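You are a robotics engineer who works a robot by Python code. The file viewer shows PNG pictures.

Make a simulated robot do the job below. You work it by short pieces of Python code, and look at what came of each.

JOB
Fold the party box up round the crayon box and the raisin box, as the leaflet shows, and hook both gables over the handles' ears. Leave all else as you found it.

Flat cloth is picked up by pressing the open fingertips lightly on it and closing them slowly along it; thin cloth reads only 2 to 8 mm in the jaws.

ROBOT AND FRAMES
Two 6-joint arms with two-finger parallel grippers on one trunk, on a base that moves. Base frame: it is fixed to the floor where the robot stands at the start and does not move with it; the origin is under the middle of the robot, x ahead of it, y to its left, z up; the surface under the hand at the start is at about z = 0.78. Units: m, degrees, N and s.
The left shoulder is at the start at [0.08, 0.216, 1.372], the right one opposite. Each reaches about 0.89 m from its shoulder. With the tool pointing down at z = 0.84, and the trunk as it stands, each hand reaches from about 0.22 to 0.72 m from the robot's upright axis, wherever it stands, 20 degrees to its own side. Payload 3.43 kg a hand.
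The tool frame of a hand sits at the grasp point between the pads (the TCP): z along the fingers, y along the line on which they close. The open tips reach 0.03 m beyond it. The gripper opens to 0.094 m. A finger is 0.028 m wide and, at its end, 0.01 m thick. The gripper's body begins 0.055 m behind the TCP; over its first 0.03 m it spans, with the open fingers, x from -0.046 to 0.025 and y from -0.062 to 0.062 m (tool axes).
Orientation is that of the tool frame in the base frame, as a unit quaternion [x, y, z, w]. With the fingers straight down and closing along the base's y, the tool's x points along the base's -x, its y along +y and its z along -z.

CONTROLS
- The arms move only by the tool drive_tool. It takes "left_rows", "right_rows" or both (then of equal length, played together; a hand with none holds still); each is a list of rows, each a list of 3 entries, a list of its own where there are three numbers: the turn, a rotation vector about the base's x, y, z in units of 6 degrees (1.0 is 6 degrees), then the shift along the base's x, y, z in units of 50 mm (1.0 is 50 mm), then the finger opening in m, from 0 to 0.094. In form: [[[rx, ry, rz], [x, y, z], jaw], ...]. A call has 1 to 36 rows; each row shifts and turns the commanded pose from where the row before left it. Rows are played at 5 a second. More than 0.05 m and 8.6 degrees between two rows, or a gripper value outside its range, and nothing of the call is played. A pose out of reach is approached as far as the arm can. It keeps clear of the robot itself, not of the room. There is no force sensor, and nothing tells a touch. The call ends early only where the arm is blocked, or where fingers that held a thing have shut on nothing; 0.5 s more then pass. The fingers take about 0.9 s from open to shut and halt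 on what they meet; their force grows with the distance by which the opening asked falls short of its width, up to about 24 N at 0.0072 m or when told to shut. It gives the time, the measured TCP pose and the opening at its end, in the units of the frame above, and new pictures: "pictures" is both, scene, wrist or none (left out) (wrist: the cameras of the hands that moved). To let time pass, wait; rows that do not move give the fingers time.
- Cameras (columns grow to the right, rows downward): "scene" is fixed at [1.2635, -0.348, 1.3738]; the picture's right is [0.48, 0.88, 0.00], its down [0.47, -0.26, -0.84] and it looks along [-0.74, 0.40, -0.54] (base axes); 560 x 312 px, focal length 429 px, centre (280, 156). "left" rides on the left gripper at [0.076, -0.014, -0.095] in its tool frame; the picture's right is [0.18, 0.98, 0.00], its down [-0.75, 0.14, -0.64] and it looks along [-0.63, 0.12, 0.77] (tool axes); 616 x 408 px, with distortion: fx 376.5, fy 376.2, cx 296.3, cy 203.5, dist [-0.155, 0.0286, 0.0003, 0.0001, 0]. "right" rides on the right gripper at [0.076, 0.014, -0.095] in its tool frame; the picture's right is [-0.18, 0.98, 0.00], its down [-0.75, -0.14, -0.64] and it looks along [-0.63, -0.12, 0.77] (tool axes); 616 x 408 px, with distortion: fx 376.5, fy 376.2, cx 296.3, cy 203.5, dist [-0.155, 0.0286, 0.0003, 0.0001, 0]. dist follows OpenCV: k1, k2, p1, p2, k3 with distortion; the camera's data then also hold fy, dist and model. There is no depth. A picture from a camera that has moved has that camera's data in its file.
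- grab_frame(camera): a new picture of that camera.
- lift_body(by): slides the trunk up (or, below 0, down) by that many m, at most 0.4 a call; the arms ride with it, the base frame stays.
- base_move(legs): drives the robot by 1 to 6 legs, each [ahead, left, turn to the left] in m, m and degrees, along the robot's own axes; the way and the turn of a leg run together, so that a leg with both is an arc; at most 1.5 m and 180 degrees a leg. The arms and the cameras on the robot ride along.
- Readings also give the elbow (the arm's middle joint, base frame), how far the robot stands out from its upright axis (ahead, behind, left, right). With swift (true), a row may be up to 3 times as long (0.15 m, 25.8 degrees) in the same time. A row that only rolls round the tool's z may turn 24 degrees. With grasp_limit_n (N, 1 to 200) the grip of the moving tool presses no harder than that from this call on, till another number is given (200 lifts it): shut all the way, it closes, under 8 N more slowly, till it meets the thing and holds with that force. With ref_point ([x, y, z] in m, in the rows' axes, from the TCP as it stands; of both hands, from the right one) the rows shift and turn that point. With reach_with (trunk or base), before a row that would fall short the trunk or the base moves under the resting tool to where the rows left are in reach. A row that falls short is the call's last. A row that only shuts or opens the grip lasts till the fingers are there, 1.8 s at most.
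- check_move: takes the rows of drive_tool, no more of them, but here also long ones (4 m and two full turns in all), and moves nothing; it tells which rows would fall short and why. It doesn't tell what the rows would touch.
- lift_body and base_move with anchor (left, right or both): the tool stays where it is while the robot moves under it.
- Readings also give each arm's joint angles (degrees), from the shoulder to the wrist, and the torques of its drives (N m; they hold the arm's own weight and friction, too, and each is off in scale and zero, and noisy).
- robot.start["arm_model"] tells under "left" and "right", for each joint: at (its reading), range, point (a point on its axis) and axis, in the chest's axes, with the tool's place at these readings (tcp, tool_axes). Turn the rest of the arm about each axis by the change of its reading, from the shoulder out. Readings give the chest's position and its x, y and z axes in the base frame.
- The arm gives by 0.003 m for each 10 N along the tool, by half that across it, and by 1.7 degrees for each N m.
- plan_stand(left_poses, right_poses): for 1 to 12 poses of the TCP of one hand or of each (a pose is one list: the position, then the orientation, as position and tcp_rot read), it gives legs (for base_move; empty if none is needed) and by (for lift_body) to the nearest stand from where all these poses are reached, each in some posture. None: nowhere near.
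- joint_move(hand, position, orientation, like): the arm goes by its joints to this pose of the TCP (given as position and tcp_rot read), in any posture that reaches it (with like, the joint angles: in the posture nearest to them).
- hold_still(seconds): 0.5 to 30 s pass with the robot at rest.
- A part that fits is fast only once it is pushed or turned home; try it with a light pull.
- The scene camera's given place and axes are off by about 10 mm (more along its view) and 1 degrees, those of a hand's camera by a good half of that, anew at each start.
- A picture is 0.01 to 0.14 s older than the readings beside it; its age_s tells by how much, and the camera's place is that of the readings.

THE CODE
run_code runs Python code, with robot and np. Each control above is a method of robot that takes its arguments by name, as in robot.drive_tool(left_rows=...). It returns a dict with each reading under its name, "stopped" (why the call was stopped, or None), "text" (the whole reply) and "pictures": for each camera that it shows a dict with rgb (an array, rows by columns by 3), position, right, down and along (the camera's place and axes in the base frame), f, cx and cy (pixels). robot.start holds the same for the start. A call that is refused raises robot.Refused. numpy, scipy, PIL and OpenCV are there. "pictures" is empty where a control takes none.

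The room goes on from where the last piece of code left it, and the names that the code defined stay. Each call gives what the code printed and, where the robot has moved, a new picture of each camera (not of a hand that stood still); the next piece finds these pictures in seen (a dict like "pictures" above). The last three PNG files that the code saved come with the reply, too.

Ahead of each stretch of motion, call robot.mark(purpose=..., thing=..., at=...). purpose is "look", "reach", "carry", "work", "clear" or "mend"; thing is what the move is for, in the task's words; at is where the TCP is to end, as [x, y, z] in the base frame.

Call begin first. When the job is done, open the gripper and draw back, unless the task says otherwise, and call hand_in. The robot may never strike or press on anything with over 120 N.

Request:
begin()

```text
The code runs in /workdir/runs/start0.
t: 0.0
left_position: [0.5675, 0.1433, 0.9471]
left_tcp_rot: [0.0, 1.0, 0.0, 0.0]
left_opening: 0.0941
left_joint angles: [-8.4, 24.9, 0.0, 88.7, 0.0, -113.6, 8.4]
left_joint torques: [-0.68, 15.63, -0.39, 6.71, -0.1, -0.08, 0.06]
left_elbow: [0.2623, 0.1866, 1.0594]
right_position: [0.4615, -0.2627, 0.9044]
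right_tcp_rot: [-0.001, 1.0, 0.0, -0.001]
right_opening: 0.0942
right_joint angles: [7.1, 6.7, 0.0, 107.1, 0.0, -113.8, -7.1]
right_joint torques: [-0.19, 10.73, 1.22, 5.86, -0.1, -0.06, 0.0]
right_elbow: [0.1581, -0.2232, 1.0161]
trunk travel left (down, up): [-0.703, 0.137]
robot x, y, heading: [0.0003, -0.0016, 0.3]
stands out: [0.613, 0.332, 0.304, 0.325]
chest position: [0.0004, -0.0, 1.372]
chest axes: [[1.0, 0.0, -0.0002], [0.0, 1.0, 0.0], [0.0002, 0.0, 1.0]]
at 0 s; pictures: scene, right, left
```

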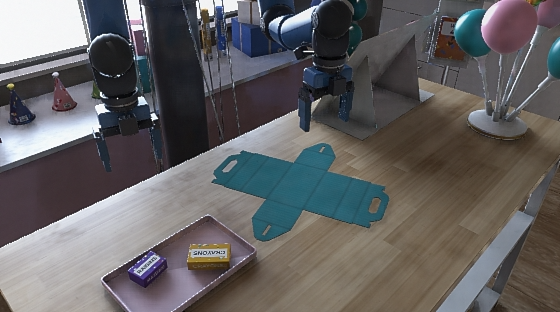

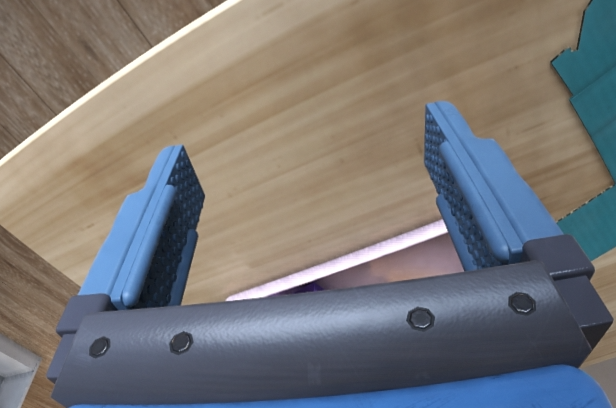

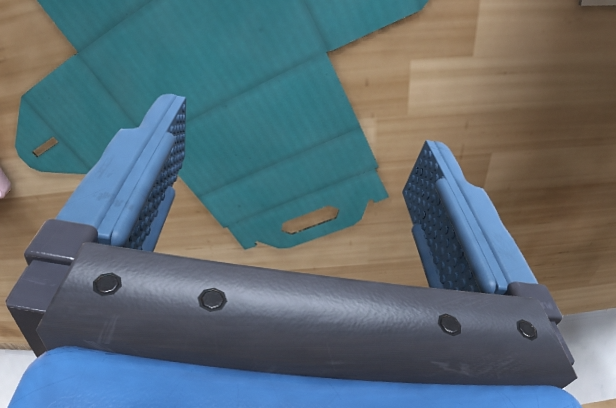

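```python
from PIL import Image
import cv2, os
print(robot.start.keys())
print(robot.start['text'])
print(robot.start['arm_model'])
for k,v in robot.start['pictures'].items():
    print(k,{a:b for a,b in v.items() if a!='rgb'})
def save(p,name,s=3,box=None):
    im=Image.fromarray(np.asarray(p['rgb'] if isinstance(p,dict) else p).astype(np.uint8))
    if box: im=im.crop(box)
    im=im.resize((int(im.width*s),int(im.height*s)),Image.LANCZOS); im.save(name)
P0=robot.start['pictures']
save(P0['scene'],'s.png',3); save(P0['left'],'l.png',2.5); save(P0['right'],'r.png',2.5)
```

```text
dict_keys(['stopped', 'text', 't', 'left_position', 'left_tcp_rot', 'left_opening', 'left_joint angles', 'left_joint torques', 'left_elbow', 'right_position', 'right_tcp_rot', 'right_opening', 'right_joint angles', 'right_joint torques', 'right_elbow', 'trunk travel left (down, up)', 'robot x, y, heading', 'stands out', 'chest position', 'chest axes', 'pictures', 'arm_model'])
t: 0.0
left_position: [0.5675, 0.1433, 0.9471]
left_tcp_rot: [0.0, 1.0, 0.0, 0.0]
left_opening: 0.0941
left_joint angles: [-8.4, 24.9, 0.0, 88.7, 0.0, -113.6, 8.4]
left_joint torques: [-0.68, 15.63, -0.39, 6.71, -0.1, -0.08, 0.06]
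left_elbow: [0.2623, 0.1866, 1.0594]
right_position: [0.4615, -0.2627, 0.9044]
right_tcp_rot: [-0.001, 1.0, 0.0, -0.001]
right_opening: 0.0942
right_joint angles: [7.1, 6.7, 0.0, 107.1, 0.0, -113.8, -7.1]
right_joint torques: [-0.19, 10.73, 1.22, 5.86, -0.1, -0.06, 0.0]
right_elbow: [0.1581, -0.2232, 1.0161]
trunk travel left (down, up): [-0.703, 0.137]
robot x, y, heading: [0.0003, -0.0016, 0.3]
stands out: [0.613, 0.332, 0.304, 0.325]
chest position: [0.0004, -0.0, 1.372]
chest axes: [[1.0, 0.0, -0.0002], [0.0, 1.0, 0.0], [0.0002, 0.0, 1.0]]
{'left': {'at': [-8.42, 24.93, 0.0, 88.67, 0.0, -113.6, 8.43], 'range': [[-107.0, 107.0], [-66.0, 124.0], [0.0, 0.0], [2.0, 147.0], [-164.0, 164.0], [-115.0, 115.0], [-172.0, 172.0]], 'point': [[0.0797, 0.2157, 0.1021], [0.0797, 0.2157, 0.0002], [0.125, 0.2089, -0.0984], [0.2641, 0.1884, -0.3128], [0.3709, 0.1725, -0.306], [0.5666, 0.1436, -0.2195], [0.5666, 0.1436, -0.2895]], 'axis': [[-0.0002, 0.0, 1.0], [-0.1465, -0.9892, 0.0], [0.0, 0.0, 0.0], [-0.1465, -0.9892, 0.0], [-0.9064, 0.1342, -0.4005], [-0.1465, -0.9892, 0.0], [-0.0002, 0.0, 1.0]], 'slides': [False, False, False, False, False, False, False], 'tcp': [0.5666, 0.1436, -0.4245], 'tool_axes': [[-1.0, -0.0001, -0.0002], [-0.0001, 1.0, 0.0], [0.0002, 0.0, -1.0]]}, 'right': {'at': [7.08, 6.67, 0.0, 107.08, 0.0, -113.75, -7.08], 'range': [[-107.0, 107.0], [-66.0, 124.0], [0.0, 0.0], [2.0, 147.0], [-164.0, 164.0], [-115.0, 115.0], [-172.0, 172.0]], 'point': [[0.0797, -0.2156, 0.1021], [0.0797, -0.2156, 0.0002], [0.0922, -0.2172, -0.1078], [0.158, -0.2253, -0.3554], [0.2651, -0.2386, -0.3484], [0.4612, -0.263, -0.2614], [0.4613, -0.263, -0.3314]], 'axis': [[0.0002, 0.0, -1.0], [-0.1233, -0.9924, 0.0], [0.0, 0.0, 0.0], [-0.1233, -0.9924, 0.0], [0.9082, -0.1129, 0.4029], [-0.1234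, -0.9924, 0.0001], [0.0002, -0.0001, -1.0]], 'slides': [False, False, False, False, False, False, False], 'tcp': [0.4613, -0.263, -0.4664], 'tool_axes': [[-1.0, 0.0001, -0.0002], [0.0001, 1.0, -0.0001], [0.0002, -0.0001, -1.0]]}}
scene {'position': array([ 1.2635, -0.348 ,  1.3738]), 'right': array([0.4772, 0.8788, 0.    ]), 'down': array([ 0.474 , -0.2574, -0.842 ]), 'along': array([-0.74  ,  0.4018, -0.5394]), 'f': 428.6, 'cx': 280.0, 'cy': 156.0, 'age_s': 0.084}
right {'position': array([ 0.3868, -0.2479,  0.9981]), 'right': array([ 1.836e-01,  9.830e-01, -9.000e-04]), 'down': array([ 0.7545, -0.1404,  0.6412]), 'along': array([ 0.6302, -0.1184, -0.7674]), 'f': 376.5, 'cx': 296.3, 'cy': 203.5, 'fy': 376.2, 'dist': array([-1.55e-01,  2.86e-02,  3.00e-04,  1.00e-04,  0.00e+00]), 'model': 'radial', 'age_s': 0.025}
left {'position': array([0.4906, 0.1292, 1.0414]), 'right': array([-1.841e-01,  9.829e-01, -5.000e-04]), 'down': array([0.7533, 0.1414, 0.6423]), 'along': array([ 0.6314,  0.1179, -0.7665]), 'f': 376.5, 'cx': 296.3, 'cy': 203.5, 'fy': 376.2, 'dist': array([-1.55e-01,  2.86e-02,  3.00e-04,  1.00e-04,  0.00e+00]), 'model': 'radial', 'age_s': 0.044}
at 0 s; pictures: s.png, l.png, r.png
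```

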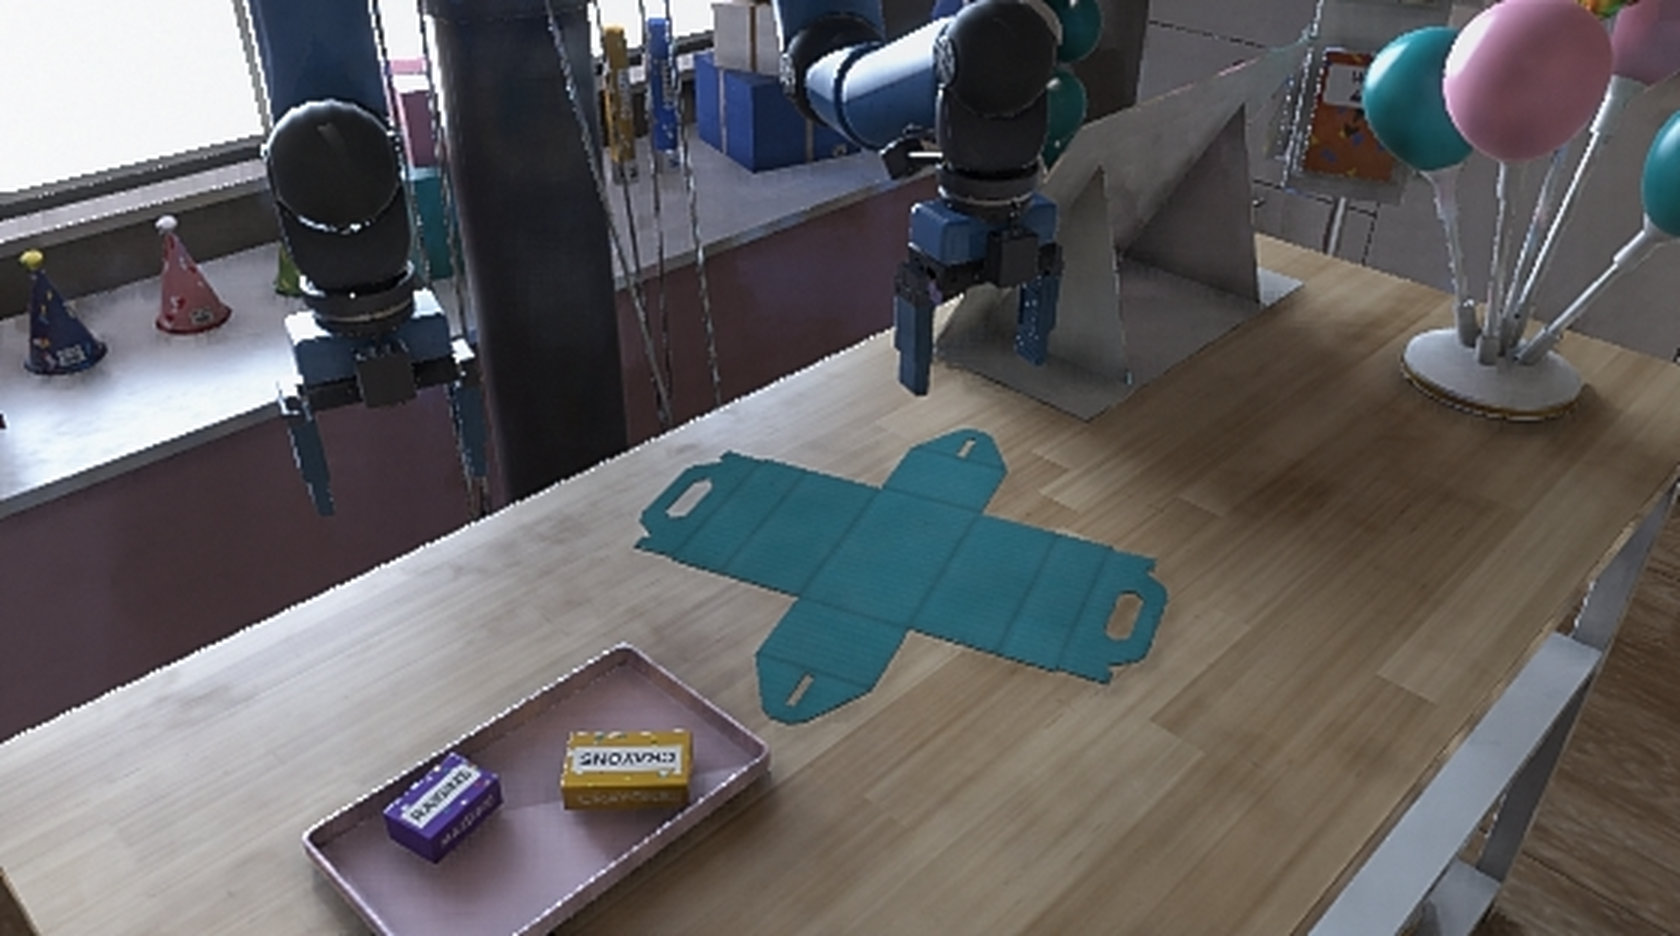

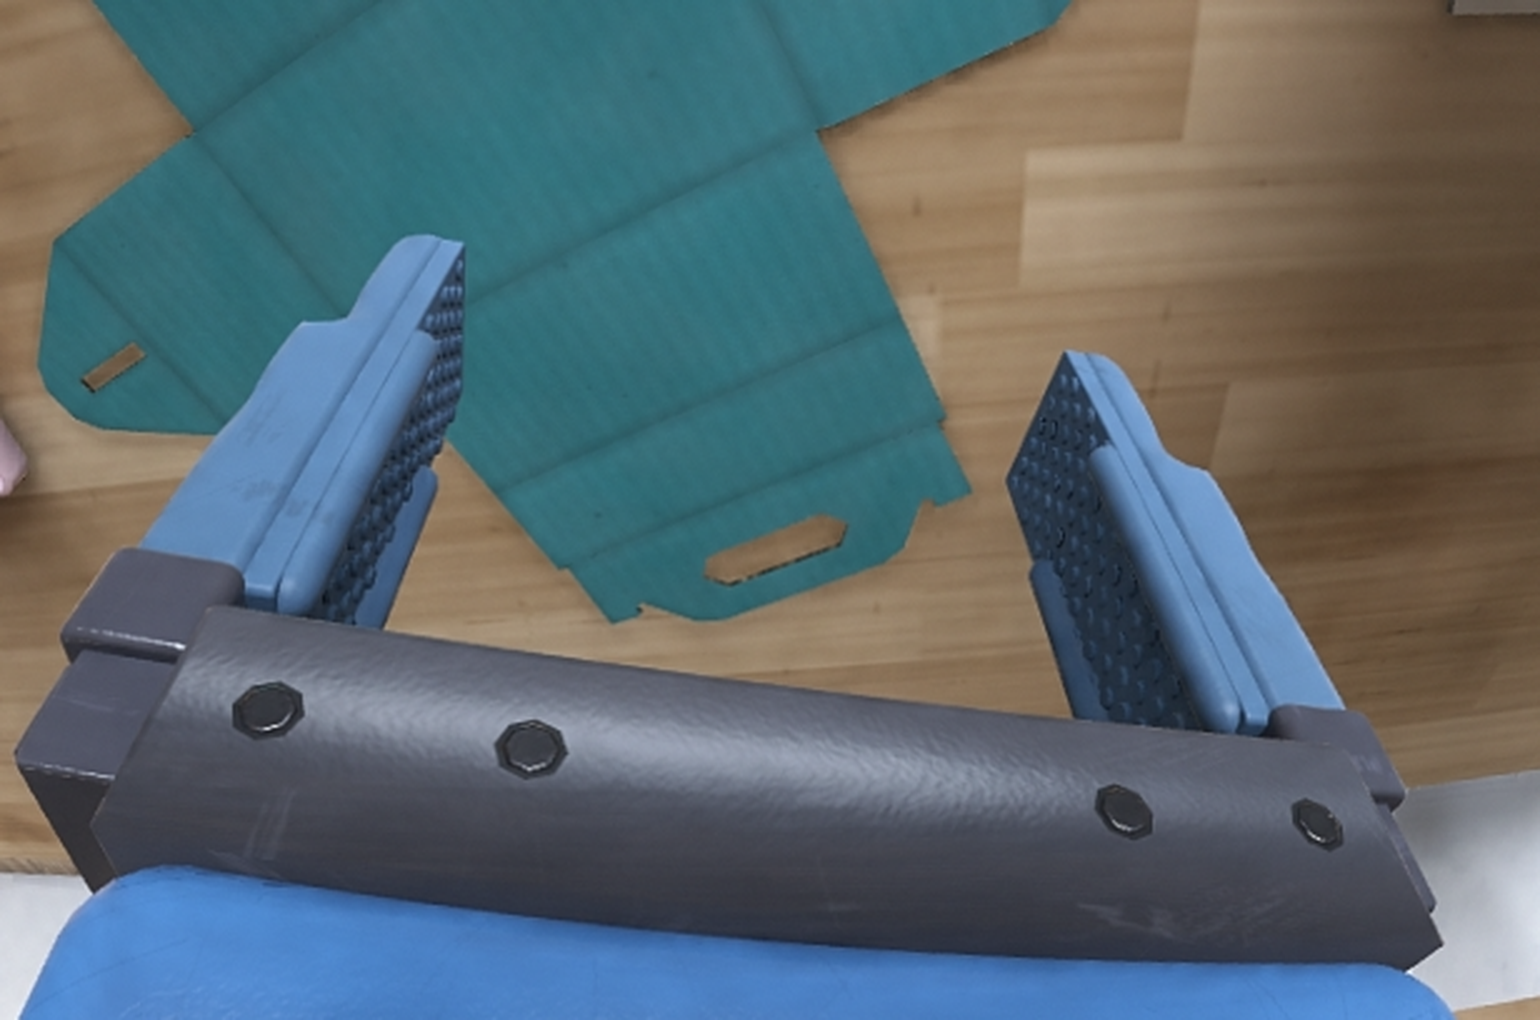

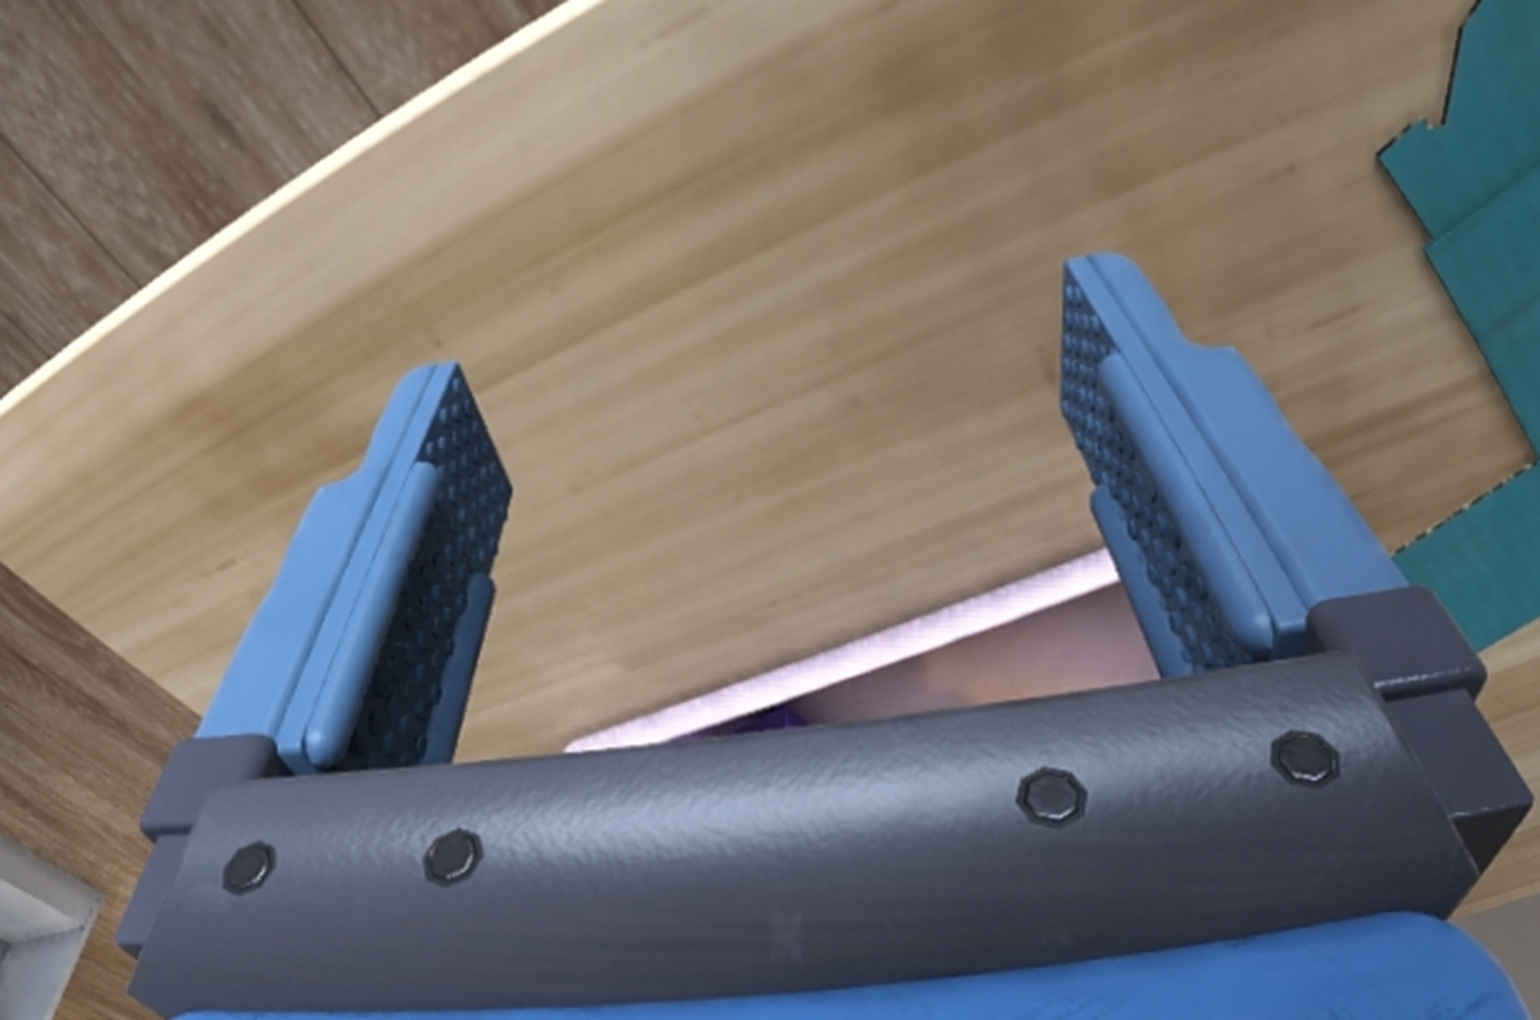

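```python
from scipy.spatial.transform import Rotation as Rot
np.set_printoptions(precision=4,suppress=True,linewidth=160)
def ray(p,u,v):
    if 'dist' in p:
        K=np.array([[p['f'],0,p['cx']],[0,p.get('fy',p['f']),p['cy']],[0,0,1]])
        x,y=cv2.undistortPointsIter(np.array([[[u,v]]],float),K,np.array(p['dist']),None,None,(3,100,1e-10))[0,0]
    else:
        x=(u-p['cx'])/p['f'];y=(v-p['cy'])/p['f']
    d=x*np.array(p['right'])+y*np.array(p['down'])+np.array(p['along'])
    return np.array(p['position']),d/np.linalg.norm(d)
def onz(p,u,v,z=0.78):
    o,d=ray(p,u,v); return o+d*(z-o[2])/d[2]
def proj(p,X):
    X=np.atleast_2d(np.array(X,float))-np.array(p['position'])
    c=np.stack([X@p['right'],X@p['down'],X@p['along']],1)
    x=c[:,0]/c[:,2];y=c[:,1]/c[:,2]
    if 'dist' in p:
        k1,k2,p1,p2,k3=p['dist'];r2=x*x+y*y;f=1+k1*r2+k2*r2**2+k3*r2**3
        x,y=x*f+2*p1*x*y+p2*(r2+2*x*x),y*f+p1*(r2+2*y*y)+2*p2*x*y
    return np.stack([p['cx']+p['f']*x,p['cy']+p.get('fy',p['f'])*y],1)
def tri(obs):
    A=np.zeros((3,3));b=np.zeros(3);L=[]
    for p,u,v in obs:
        o,d=ray(p,u,v);M=np.eye(3)-np.outer(d,d);A+=M;b+=M@o;L.append((M,o))
    X=np.linalg.solve(A,b);return X,[round(float(np.linalg.norm(M@(X-o))),4) for M,o in L]
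S=P0['scene']
for n,(u,v) in dict(b1=(880,489),b2=(982,514),b3=(909,629),b4=(799,597),gL=(973,430),gR=(789,723),e1=(727,452),e2=(636,546),e3=(1156,557),e4=(1109,684),st1=(1088,420),st2=(1304,283),st3=(935,360),cr=(627,780),ra=(443,815),balloon=(1490,385),edge1=(0,742),edge2=(880,335),edge3=(1290,900),edge4=(1670,475)).items():
    print(n,onz(S,u/3-.33,v/3-.33))
Lc=P0['left']
for n,(u,v) in dict(b2=(818,130),b3=(193,134),e3=(971,491),e4=(613,623),gR=(50,395),st=(1450,12)).items():
    print(n,onz(Lc,u/2.5-.3,v/2.5-.3))
save(S,'s.png',6,(290,0,480,160))
```

```text
b1 [0.4917 0.1082 0.78  ]
b2 [0.563  0.1626 0.78  ]
b3 [0.659  0.0357 0.78  ]
b4 [ 0.5886 -0.0169  0.78  ]
gL [0.4484 0.2296 0.78  ]
gR [ 0.7034 -0.0826  0.78  ]
e1 [0.3771 0.0199 0.78  ]
e2 [ 0.4705 -0.1001  0.78  ]
e3 [0.6761 0.2482 0.78  ]
e4 [0.7735 0.1251 0.78  ]
st1 [0.4835 0.3314 0.78  ]
st2 [0.3581 0.7262 0.78  ]
st3 [0.3179 0.271  0.78  ]
cr [ 0.7003 -0.1935  0.78  ]
ra [ 0.6742 -0.3011  0.78  ]
balloon [0.6137 0.7089 0.78  ]
edge1 [ 0.4768 -0.5362  0.78  ]
edge2 [0.2447 0.2506 0.78  ]
edge3 [0.964  0.1018 0.78  ]
edge4 [0.7934 0.709  0.78  ]
b2 [0.5674 0.165  0.78  ]
b3 [ 0.5957 -0.0127  0.78  ]
e3 [0.6821 0.2489 0.78  ]
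e4 [0.7746 0.1293 0.78  ]
gR [ 0.6989 -0.0843  0.78  ]
st [0.4921 0.3296 0.78  ]
at 0 s; pictures: s.png
```

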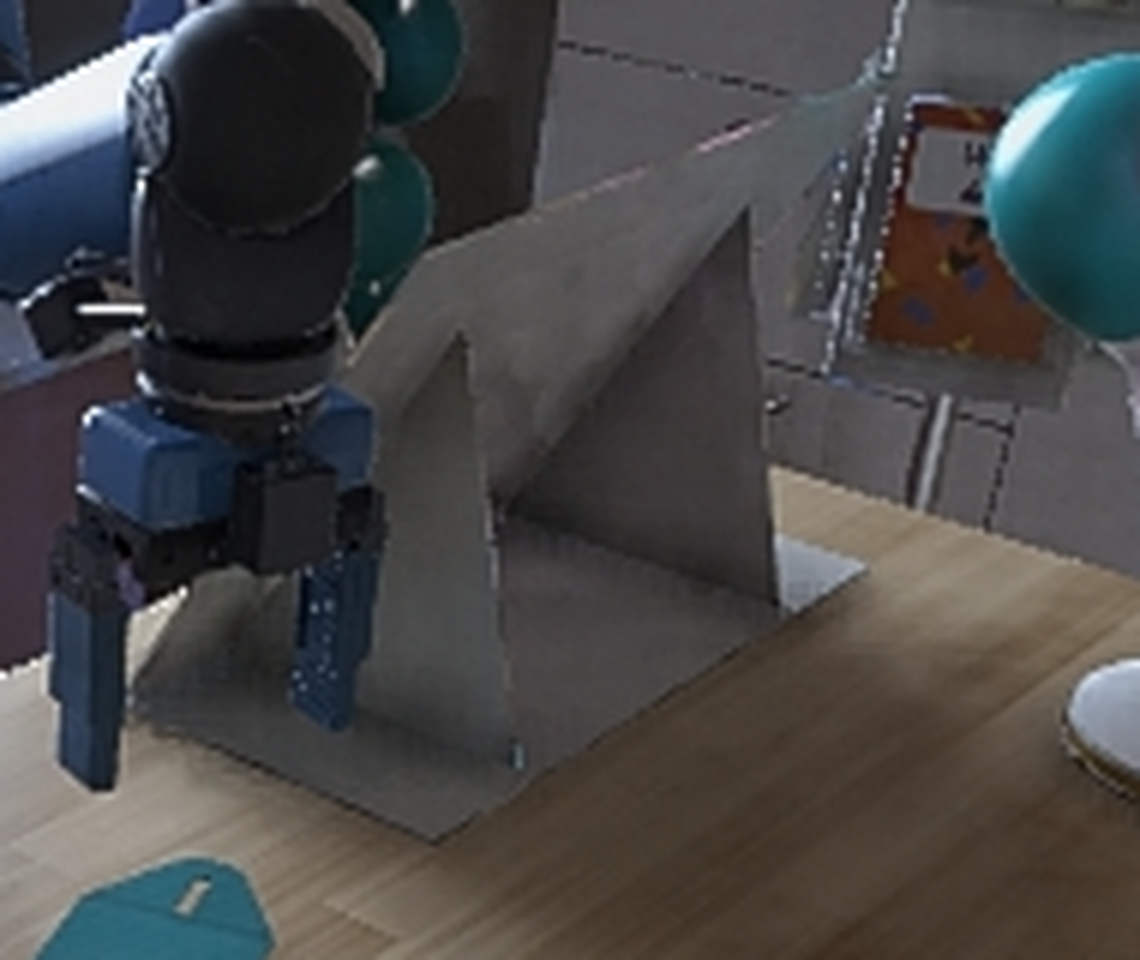

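```python
AM=robot.start['arm_model']
def fk(hand,q,chest=np.array([0.0004,0,1.372]),CR=np.eye(3),pts=False):
    m=AM[hand];R=np.eye(3);t=np.zeros(3);P=[]
    for i in range(7):
        a=np.array(m['axis'][i]);p=np.array(m['point'][i])
        P.append(chest+CR@(R@p+t))
        if np.linalg.norm(a)<.5: continue
        Ri=Rot.from_rotvec(a/np.linalg.norm(a)*np.radians(q[i]-m['at'][i])).as_matrix()
        t=R@(p-Ri@p)+t;R=R@Ri
    pos=chest+CR@(R@np.array(m['tcp'])+t);Rt=CR@R@np.array(m['tool_axes']).T
    return (pos,Rt,np.array(P)) if pts else (pos,Rt)
from scipy.optimize import least_squares
def ik(hand,pos,R,q0,chest=np.array([0.0004,0,1.372]),CR=np.eye(3)):
    idx=[0,1,3,4,5,6];rg=np.array(AM[hand]['range'])[idx]
    def full(x):
        q=np.zeros(7);q[idx]=x;return q
    def f(x):
        p,Rt=fk(hand,full(x),chest,CR);return np.r_[(p-pos)*5,Rot.from_matrix(Rt@R.T).as_rotvec()]
    r=least_squares(f,np.clip(np.array(q0)[idx],rg[:,0]+.01,rg[:,1]-.01),bounds=(rg[:,0],rg[:,1]))
    return full(r.x),np.linalg.norm(r.fun)
# hand camera in tool frame
CAM={}
for h in ('left','right'):
    Rt=Rot.from_quat(robot.start[h+'_tcp_rot']).as_matrix();p=np.array(robot.start[h+'_position']);c=P0[h]
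    CAM[h]=dict(position=Rt.T@(c['position']-p),right=Rt.T@c['right'],down=Rt.T@c['down'],along=Rt.T@c['along'])
def camat(h,p,R):
    c={k:v for k,v in P0[h].items() if k!='rgb'}
    for k in ('right','down','along'): c[k]=R@CAM[h][k]
    c['position']=p+R@CAM[h]['position'];return c
for z in (0.98,1.0,1.02,1.04): print(z,onz(S,360.8,42.5,z),onz(S,437,10,z))
```

```text
0.98 [0.2983 0.4431 0.98  ] [0.1305 0.9171 0.98  ]
1.0 [0.3473 0.4029 1.    ] [0.1881 0.8528 1.    ]
1.02 [0.3963 0.3627 1.02  ] [0.2456 0.7886 1.02  ]
1.04 [0.4454 0.3225 1.04  ] [0.3032 0.7243 1.04  ]
at 0 s; pictures: none, as the robot has not moved
```

```python
LF=np.array([[0.318,0.271,0.785],[0.187,0.668,0.785],[0.32,0.712,1.045],[0.455,0.315,1.045]])
gu,gv=np.meshgrid(np.linspace(0,1,7),np.linspace(0,1,5))
LP=LF[0]+gu.reshape(-1,1)*(LF[1]-LF[0])+gv.reshape(-1,1)*(LF[3]-LF[0])
nL=np.cross(LF[3]-LF[0],LF[1]-LF[0]);nL/=np.linalg.norm(nL);print(nL)
mask=np.ones((408,616),np.uint8)
cv2.fillPoly(mask,[np.array([[0,300],[25,230],[55,218],[120,128],[162,93],[187,95],[185,170],[155,250],[430,285],[402,190],[427,140],[445,143],[485,187],[535,282],[562,300],[616,408],[0,408]])],0)
mk=np.pad(mask,300);sd=cv2.distanceTransform(mk,cv2.DIST_L2,3)-cv2.distanceTransform(1-mk,cv2.DIST_L2,3)
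from scipy.ndimage import map_coordinates
from scipy.optimize import minimize
q0=np.array(robot.start['left_joint angles']);p0,R0=fk('left',q0)
def cost(x,v=False):
    q=np.insert(x,2,0);p,R,P=fk('left',q,pts=True);c=camat('left',p,R)
    d=LP-c['position'];dist=np.linalg.norm(d,axis=1);ca=(d@c['along'])/dist
    if ca.min()<0.3: return 100-ca.min()*10
    uv=proj(c,LP);s=map_coordinates(sd,[np.clip(uv[:,1]+300,0,1007),np.clip(uv[:,0]+300,0,1215)],order=1)
    vis=np.mean(np.maximum(0,3-s))
    res=np.mean(dist/np.maximum(-(d@nL)/dist,0.05))
    B=np.array([p+R[:,2]*.03,p-R[:,2]*.08,P[5],c['position'],P[4],P[3],(P[4]+P[5])/2])
    cl=np.min(np.linalg.norm(B[:,None]-LP[None],axis=2))
    tr=np.min(np.linalg.norm(B[:,:2],axis=1))
    mv=np.linalg.norm(p-p0)+0.15*np.linalg.norm(Rot.from_matrix(R@R0.T).as_rotvec())
    if v: print(q.round(0),p,Rot.from_matrix(R).as_quat(),R[:,2],c['position'],round(vis,2),round(res,3),round(cl,3),round(tr,3),round(mv,3))
    return vis*.1+res*3+mv+20*max(0,.11-cl)+20*max(0,.25-tr)
rng=np.random.default_rng(0);rs=[]
rg=np.delete(np.array(AM['left']['range']),2,0)+[4,-4]
for i in range(25):
    x=np.clip(np.delete(q0,2)+rng.normal(0,45,6),rg[:,0],rg[:,1])
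    r=minimize(cost,x,method='Nelder-Mead',bounds=rg,options=dict(maxfev=700));rs.append((r.fun,r.x))
rs.sort(key=lambda a:a[0])
for f,x in rs[:8]: print(round(f,3),end=' ');cost(x,True)
```

```text
[-0.8309 -0.2742  0.4842]
3.19 [ 103.    0.    0.  143.   65. -111.  127.] [0.1871 0.5265 1.1342] [ 0.8705  0.0479  0.4706 -0.1361] [ 0.8062  0.2821 -0.52  ] [0.1506 0.51   1.25  ] 4.34 0.576 0.179 0.263 1.027
3.896 [ -28.  -29.    0.    6. -100. -111.   51.] [-0.0503  0.4975  0.816 ] [ 0.4899  0.3553  0.7861 -0.126 ] [0.6807 0.6819 0.2675] [-0.1597  0.4548  0.8508] 6.94 0.706 0.256 0.288 1.086
3.911 [ -17.  -25.    0.    6. -105. -111.   51.] [-0.0423  0.4452  0.7919] [ 0.4489  0.4094  0.7823 -0.1377] [0.5895 0.7642 0.2618] [-0.1491  0.3936  0.8226] 6.99 0.723 0.264 0.252 1.042
4.264 [ 103.   77.    0.    9.   19. -111.  -95.] [0.008  0.8059 1.0953] [-0.0401  0.963  -0.1821  0.1948] [ 0.3897 -0.3351 -0.8578] [-0.0995  0.8129  1.1536] 3.77 0.975 0.3 0.568 0.961
4.361 [  47.  113.    0.  143. -144. -111.   57.] [0.0337 0.3326 1.493 ] [ 0.6591  0.6887  0.079  -0.2917] [-0.2976  0.4934 -0.8173] [0.0513 0.3506 1.6129] 2.85 1.016 0.514 0.25 1.029
4.641 [  39.  120.    0.  125. -144. -111.   69.] [0.0281 0.3178 1.5812] [ 0.6524  0.7021  0.0426 -0.2821] [-0.3404  0.4279 -0.8373] [0.0477 0.344  1.6992] 1.15 1.146 0.552 0.25 1.088
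4.656 [   0.  -14.    0.    6. -116. -111.   47.] [0.0364 0.3871 0.7636] [ 0.3779  0.4582  0.7896 -0.1542] [0.4555 0.8401 0.2945] [-0.0661  0.3233  0.784 ] 8.22 0.742 0.211 0.217 0.94
4.682 [ -19.  -32.    0.  143.  -42. -111.   -2.] [0.2446 0.2931 0.9645] [0.0483 0.9413 0.3305 0.0484] [ 0.1231  0.6176 -0.7768] [0.156  0.2333 1.0243] 23.65 0.523 0.128 0.235 0.459
at 0 s; pictures: none, as the robot has not moved
```

```python
def cost2(x,yaw,v=False):
    q=np.insert(x[:6],2,0);CR=Rot.from_euler('z',yaw,degrees=True).as_matrix();ch=np.array([0,0,1.372+x[6]/1000])
    p,R,P=fk('left',q,ch,CR,pts=True);c=camat('left',p,R)
    d=LP-c['position'];dist=np.linalg.norm(d,axis=1);ca=(d@c['along'])/dist
    if ca.min()<0.3: return 100-ca.min()*10
    uv=proj(c,LP);s=map_coordinates(sd,[np.clip(uv[:,1]+300,0,1007),np.clip(uv[:,0]+300,0,1215)],order=1)
    vis=np.mean(np.maximum(0,3-s))
    res=np.mean(dist/np.maximum(-(d@nL)/dist,0.05))
    B=np.array([p+R[:,2]*.03,p-R[:,2]*.08,P[5],c['position'],P[4],P[3],(P[4]+P[5])/2])
    cl=np.min(np.linalg.norm(B[:,None]-LP[None],axis=2))
    tr=np.min(np.linalg.norm(B[:,:2],axis=1))
    mv=np.linalg.norm(p-p0)+0.15*np.linalg.norm(Rot.from_matrix(R@R0.T).as_rotvec())+0.002*np.linalg.norm(q-q0)
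    if v: print(yaw,round(x[6]),q.round(0),p,Rot.from_matrix(R).as_quat(),R[:,2],c['position'],round(vis,2),round(res,3),round(cl,3),round(tr,3),round(mv,3))
    return vis*.1+res*3+mv+20*max(0,.11-cl)+20*max(0,.23-tr)
rg2=np.vstack([rg,[0,125]])
import time
for yaw in (0,25):
    rs=[];t0=time.time()
    while time.time()-t0<20:
        x=np.clip(np.r_[np.array([60,0,135,20,-100,0])+rng.normal(0,1,6)*[30,20,10,40,40,80],100],rg2[:,0],rg2[:,1])
        r=minimize(cost2,x,args=(yaw,),method='Nelder-Mead',bounds=rg2,options=dict(maxfev=900));rs.append((r.fun,r.x))
    rs.sort(key=lambda a:a[0])
    for f,x in rs[:5]: print(round(f,3),end=' ');cost2(x,yaw,True)
```

```text
2.991 0 125 [ -24.  -31.    0.  143.  -25. -111.   25.] [0.251  0.2279 1.0641] [-0.0857  0.9758  0.1788  0.0918] [ 0.1485  0.3647 -0.9192] [0.1653 0.1702 1.13  ] 5.03 0.635 0.186 0.233 0.583
2.991 0 125 [ -24.  -31.    0.  143.  -25. -111.   24.] [0.2512 0.2287 1.0643] [-0.0855  0.9759  0.1788  0.0909] [ 0.1468  0.3646 -0.9195] [0.1657 0.171  1.1303] 5.06 0.634 0.186 0.233 0.582
2.996 0 125 [ -22.  -31.    0.  143.  -25. -111.   22.] [0.252  0.2337 1.0642] [-0.0823  0.9764  0.1809  0.0847] [ 0.1357  0.3673 -0.9202] [0.1671 0.1761 1.1312] 5.31 0.628 0.184 0.235 0.58
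2.996 0 124 [ -19.  -30.    0.  143.  -24. -111.   20.] [0.2549 0.2378 1.0649] [-0.0858  0.977   0.1775  0.0815] [ 0.1287  0.3608 -0.9237] [0.1708 0.1801 1.1328] 5.43 0.626 0.181 0.233 0.576
3.05 0 125 [ -15.  -30.    0.  143.  -27. -111.   16.] [0.2507 0.2584 1.0676] [-0.0975  0.9719  0.2018  0.0714] [ 0.0994  0.4062 -0.9084] [0.1698 0.195  1.1343] 6.42 0.605 0.181 0.23 0.594
2.701 25 125 [ -11.  -18.    0.  143.   -7. -111.  -10.] [0.2216 0.3137 1.0955] [-0.0651  0.989   0.0768  0.1086] [ 0.2049  0.1661 -0.9646] [0.1299 0.2756 1.1672] 5.36 0.521 0.199 0.23 0.601
2.715 25 122 [ -11.  -18.    0.  143.   -7. -111.  -10.] [0.2222 0.3139 1.0928] [-0.0662  0.9888  0.0777  0.1093] [ 0.2059  0.1681 -0.964 ] [0.1304 0.2754 1.1644] 5.58 0.519 0.197 0.23 0.6
2.721 25 125 [ -11.  -17.    0.  142.   -7. -111.   -9.] [0.225  0.3138 1.0927] [-0.0666  0.9891  0.0784  0.1054] [ 0.1981  0.1691 -0.9655] [0.1339 0.2752 1.1649] 5.66 0.52 0.195 0.23 0.595
2.736 25 125 [ -19.  -19.    0.  143.  -11. -111.   -2.] [0.2242 0.2917 1.0947] [-0.0793  0.9861  0.0956  0.1104] [ 0.2027  0.2061 -0.9573] [0.1335 0.2482 1.1647] 5.05 0.545 0.203 0.232 0.596
2.736 25 125 [ -10.  -18.    0.  143.   -7. -111.  -12.] [0.2189 0.3182 1.0947] [-0.0543  0.9898  0.0801  0.1048] [ 0.1987  0.17   -0.9652] [0.1271 0.2813 1.167 ] 5.58 0.516 0.2 0.229 0.604
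at 0 s; pictures: none, as the robot has not moved
```

```python
LOG=[];last=robot.start
def pose(h,r=None):
    r=r or last
    return np.array(r[h+'_position']),Rot.from_quat(r[h+'_tcp_rot']).as_matrix()
CMD={h:[*pose(h),0.094] for h in('left','right')}
def sync(h=None):
    for k in ([h] if h else ('left','right')): CMD[k][0],CMD[k][1]=pose(k)
def interp(a,b,t):
    rv=Rot.from_matrix(b[1]@a[1].T).as_rotvec()
    return [np.array(a[0])+(np.array(b[0])-a[0])*t,Rot.from_rotvec(rv*t).as_matrix()@a[1],a[2]+(b[2]-a[2])*t]
def nrows(a,b,ds=0.03,da=7):
    return max(1,int(np.ceil(max(np.linalg.norm(np.array(b[0])-a[0])/ds,np.degrees(Rot.from_matrix(b[1]@a[1].T).magnitude())/da))))
def seg(a,b,n=None,ds=0.03,da=7):
    n=n or nrows(a,b,ds,da);return [interp(a,b,(i+1)/n) for i in range(n)]
def torows(h,path,start=None):
    a=start or CMD[h];rows=[]
    for b in path:
        rv=np.degrees(Rot.from_matrix(b[1]@a[1].T).as_rotvec())/6
        rows.append([[float(x) for x in rv],[float(x) for x in (np.array(b[0])-a[0])/0.05],float(np.clip(b[2],0,0.094))]);a=b
    return rows
def report(r):
    print('t',r['t'],'stopped',r['stopped'])
    for h in('left','right'):
        p,R=pose(h,r);print(h,p,'err mm',((p-CMD[h][0])*1000).round(1),'deg',round(np.degrees(Rot.from_matrix(R@CMD[h][1].T).magnitude()),1),'jaw',r[h+'_opening'],r[h+'_joint angles'],r[h+'_joint torques'])
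def play(left=None,right=None,pictures='none',quiet=False,**kw):
    global last
    paths={h:list(p) for h,p in(('left',left),('right',right)) if p}
    n=max(len(p) for p in paths.values())
    for p in paths.values(): p+= [p[-1]]*(n-len(p))
    for i in range(0,n,36):
        a={h+'_rows':torows(h,p[i:i+36]) for h,p in paths.items()}
        r=robot.drive_tool(**a,pictures=pictures if i+36>=n else 'none',**kw);last=r;LOG.append(r)
        for h,p in paths.items(): CMD[h]=list(p[i:i+36][-1])
        if r['stopped']:
            print(r['text']);report(r);sync();raise RuntimeError('stopped')
    if not quiet: report(r)
    return r
def check(left=None,right=None):
    a={h+'_rows':torows(h,p) for h,p in(('left',left),('right',right)) if p}
    return robot.check_move(**a)['text']
def grab(c): return robot.grab_frame(camera=c)['pictures'][c]
def mark(purpose,thing,at): robot.mark(purpose=purpose,thing=thing,at=[float(x) for x in at])
look=[np.array([0.262,0.232,1.062]),Rot.from_quat([-0.0857,0.9758,0.1788,0.0918]).as_matrix(),0.094]
mark('look','leaflet',look[0])
last=robot.lift_body(by=0.125);sync();print(last['text'])
PA={c:grab(c) for c in('left','right','scene')}
path=seg(CMD['left'],look)
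print(check(left=path))
save(PA['left'],'l.png',2);save(PA['right'],'r.png',2)
```

```text
t: 2.1
left_position: [0.566, 0.1439, 1.0698]
left_tcp_rot: [0.0, 1.0, 0.0, -0.001]
left_opening: 0.0941
left_joint angles: [-8.4, 24.9, 0.0, 88.6, 0.0, -113.6, 8.4]
left_joint torques: [-0.74, 16.36, -0.23, 7.39, -0.12, -0.14, 0.02]
left_elbow: [0.2636, 0.1867, 1.183]
right_position: [0.4617, -0.2641, 1.029]
right_tcp_rot: [-0.001, 1.0, 0.0, -0.002]
right_opening: 0.0942
right_joint angles: [7.2, 6.7, 0.0, 107.0, 0.0, -113.7, -7.2]
right_joint torques: [-0.15, 11.05, 1.17, 5.96, -0.05, -0.18, 0.03]
right_elbow: [0.1588, -0.2284, 1.1409]
trunk travel left (down, up): [-0.828, 0.012]
robot x, y, heading: [0.0003, -0.0016, 0.3]
stands out: [0.613, 0.332, 0.304, 0.326]
chest position: [0.0007, 0.0001, 1.496]
chest axes: [[1.0, 0.0, -0.0003], [0.0, 1.0, 0.0001], [0.0003, -0.0001, 1.0]]
left hand would fall short: row 2, 3, 4, 5, 7 (row 2: joint 5 at its end (1 is at the shoulder); short by 0.028 m and 2.0 degrees; another posture of the arm reaches the last pose; with reach_with the robot looks for a place from which the rows are in reach)
at 2 s; pictures: scene, right, left, l.png, r.png
```

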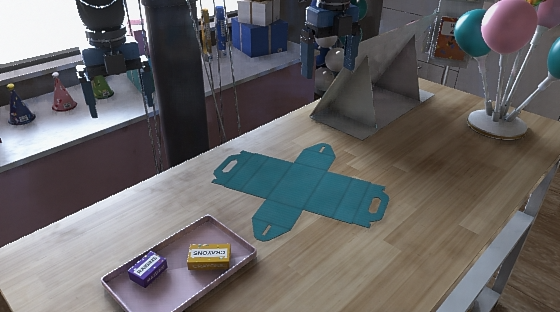

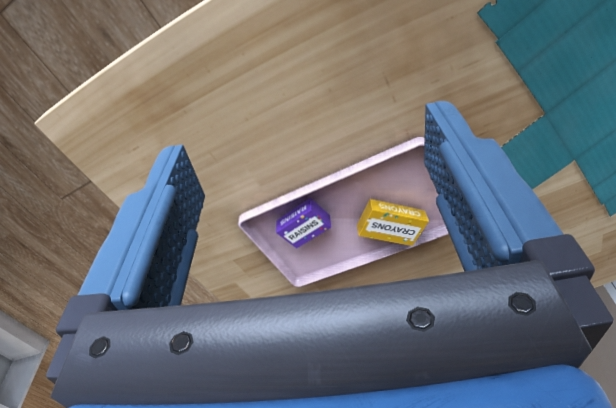

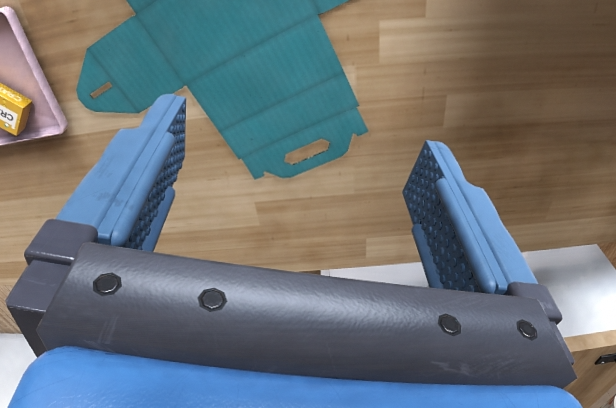

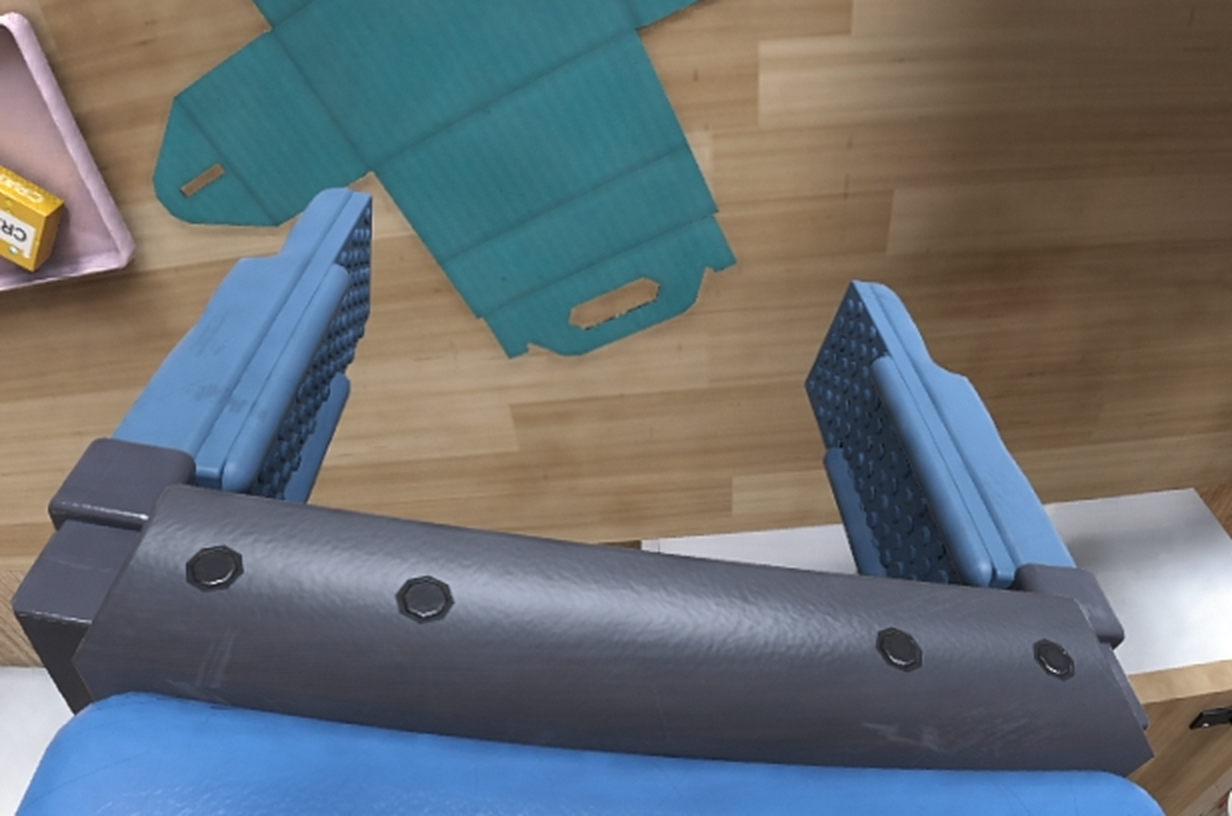

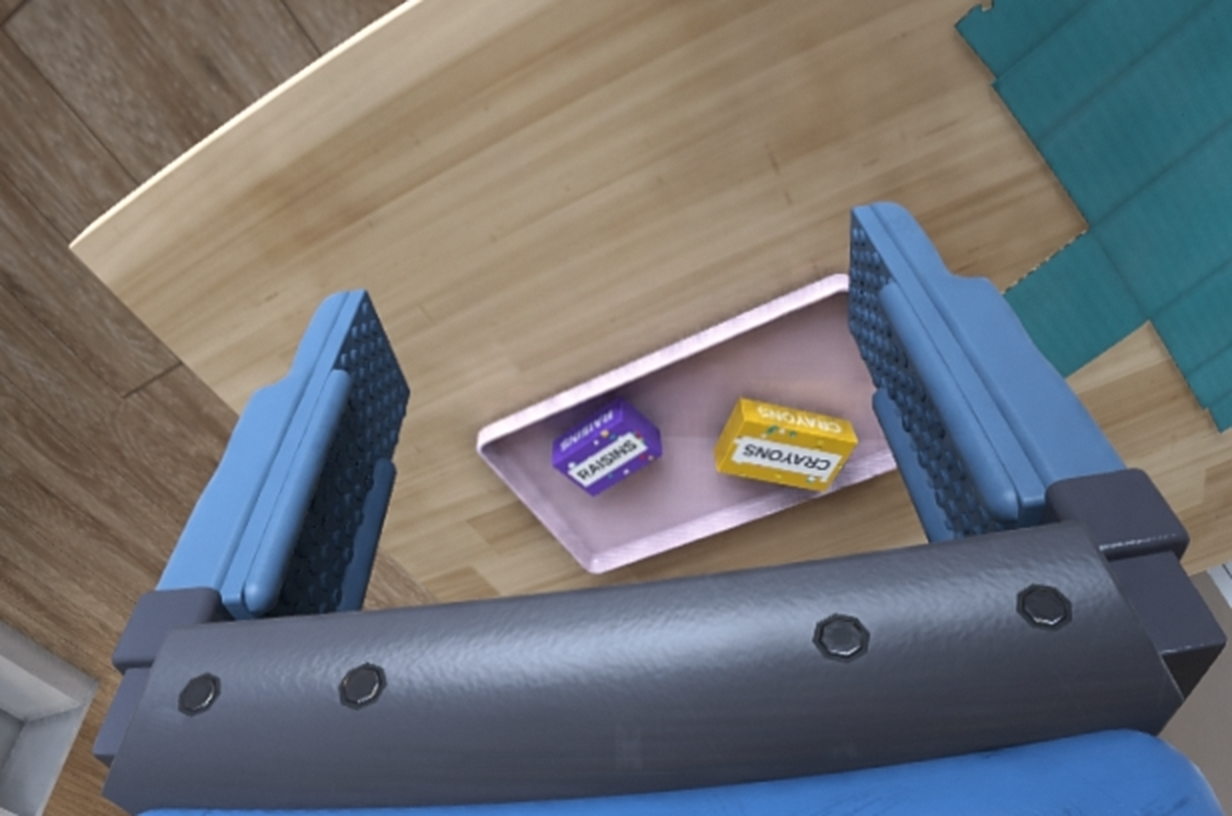

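```python
def chest(): return np.array(last['chest position']),np.array(last['chest axes']).T
def jseg(h,b,n=None,a=None,qa=None,qb0=None,ds=0.035,da=7,v=True):
    a=a or CMD[h];ch,CR=chest()
    qa,_=ik(h,a[0],a[1],qa if qa is not None else last[h+'_joint angles'],ch,CR)
    qb,e=ik(h,np.array(b[0]),b[1],qb0 if qb0 is not None else qa,ch,CR)
    if v: print(h,'q',qb.round(0),'ikerr',round(e,4))
    assert e<1e-3
    if n is None:
        n=nrows(a,b,ds,da)
        while True:
            P=[a]+[[*fk(h,qa+(qb-qa)*(i+1)/n,ch,CR),0] for i in range(n)]
            if max(nrows(P[i],P[i+1],ds*1.15,8.3) for i in range(n))<=1: break
            n+=1
    return [[*fk(h,qa+(qb-qa)*(i+1)/n,ch,CR),a[2]+(b[2]-a[2])*(i+1)/n] for i in range(n)]
path=jseg('left',look)
for p in path: print(p[0])
tx=check(left=path);print(tx)
if 'short' not in tx:
    k=len(path)*2//3
    play(left=path[:k]);PB=grab('left')
    play(left=path[k:]);PL=grab('left')
    save(PB,'a.png',2);save(PL['rgb'][::-1,::-1],'b.png',3)
```

```text
left q [ -21.  -29.    0.  142.  -25. -110.   22.] ikerr 0.0
[0.5366 0.1461 1.0535]
[0.5061 0.1499 1.0405]
[0.4748 0.1553 1.0309]
[0.4431 0.1622 1.0247]
[0.4112 0.1707 1.0221]
[0.3796 0.1806 1.023 ]
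[0.3485 0.1918 1.0275]
[0.3184 0.2042 1.0355]
[0.2894 0.2177 1.0471]
[0.262 0.232 1.062]
every row is in reach
t 3.8 stopped None
left [0.3807 0.1795 1.024 ] err mm [ 1.1 -1.1  1. ] deg 0.4 jaw 0.0941 [-16.0, -7.6, 0.0, 121.0, -14.9, -111.7, 16.2] [0.42, 6.17, 0.18, 6.76, -0.29, -0.14, 0.0]
right [ 0.4618 -0.2637  1.0294] err mm [0.1 0.4 0.4] deg 0.1 jaw 0.0942 [7.1, 6.7, 0.0, 107.1, 0.0, -113.8, -7.1] [-0.22, 10.23, 1.2, 5.9, -0.07, -0.08, 0.01]
t 5.1 stopped None
left [0.2611 0.2324 1.0644] err mm [-0.9  0.4  2.4] deg 0.4 jaw 0.0941 [-21.0, -29.2, 0.0, 142.5, -24.7, -110.6, 21.9] [-0.31, -0.6, -0.44, 7.14, -0.53, -0.01, -0.06]
right [ 0.4604 -0.2627  1.0306] err mm [-1.3  1.4  1.6] deg 0.1 jaw 0.0942 [7.1, 6.7, 0.0, 107.1, 0.0, -113.8, -7.1] [-0.23, 10.4, 1.28, 6.01, -0.11, -0.05, 0.02]
at 5 s; pictures: scene, left, a.png, b.png
```

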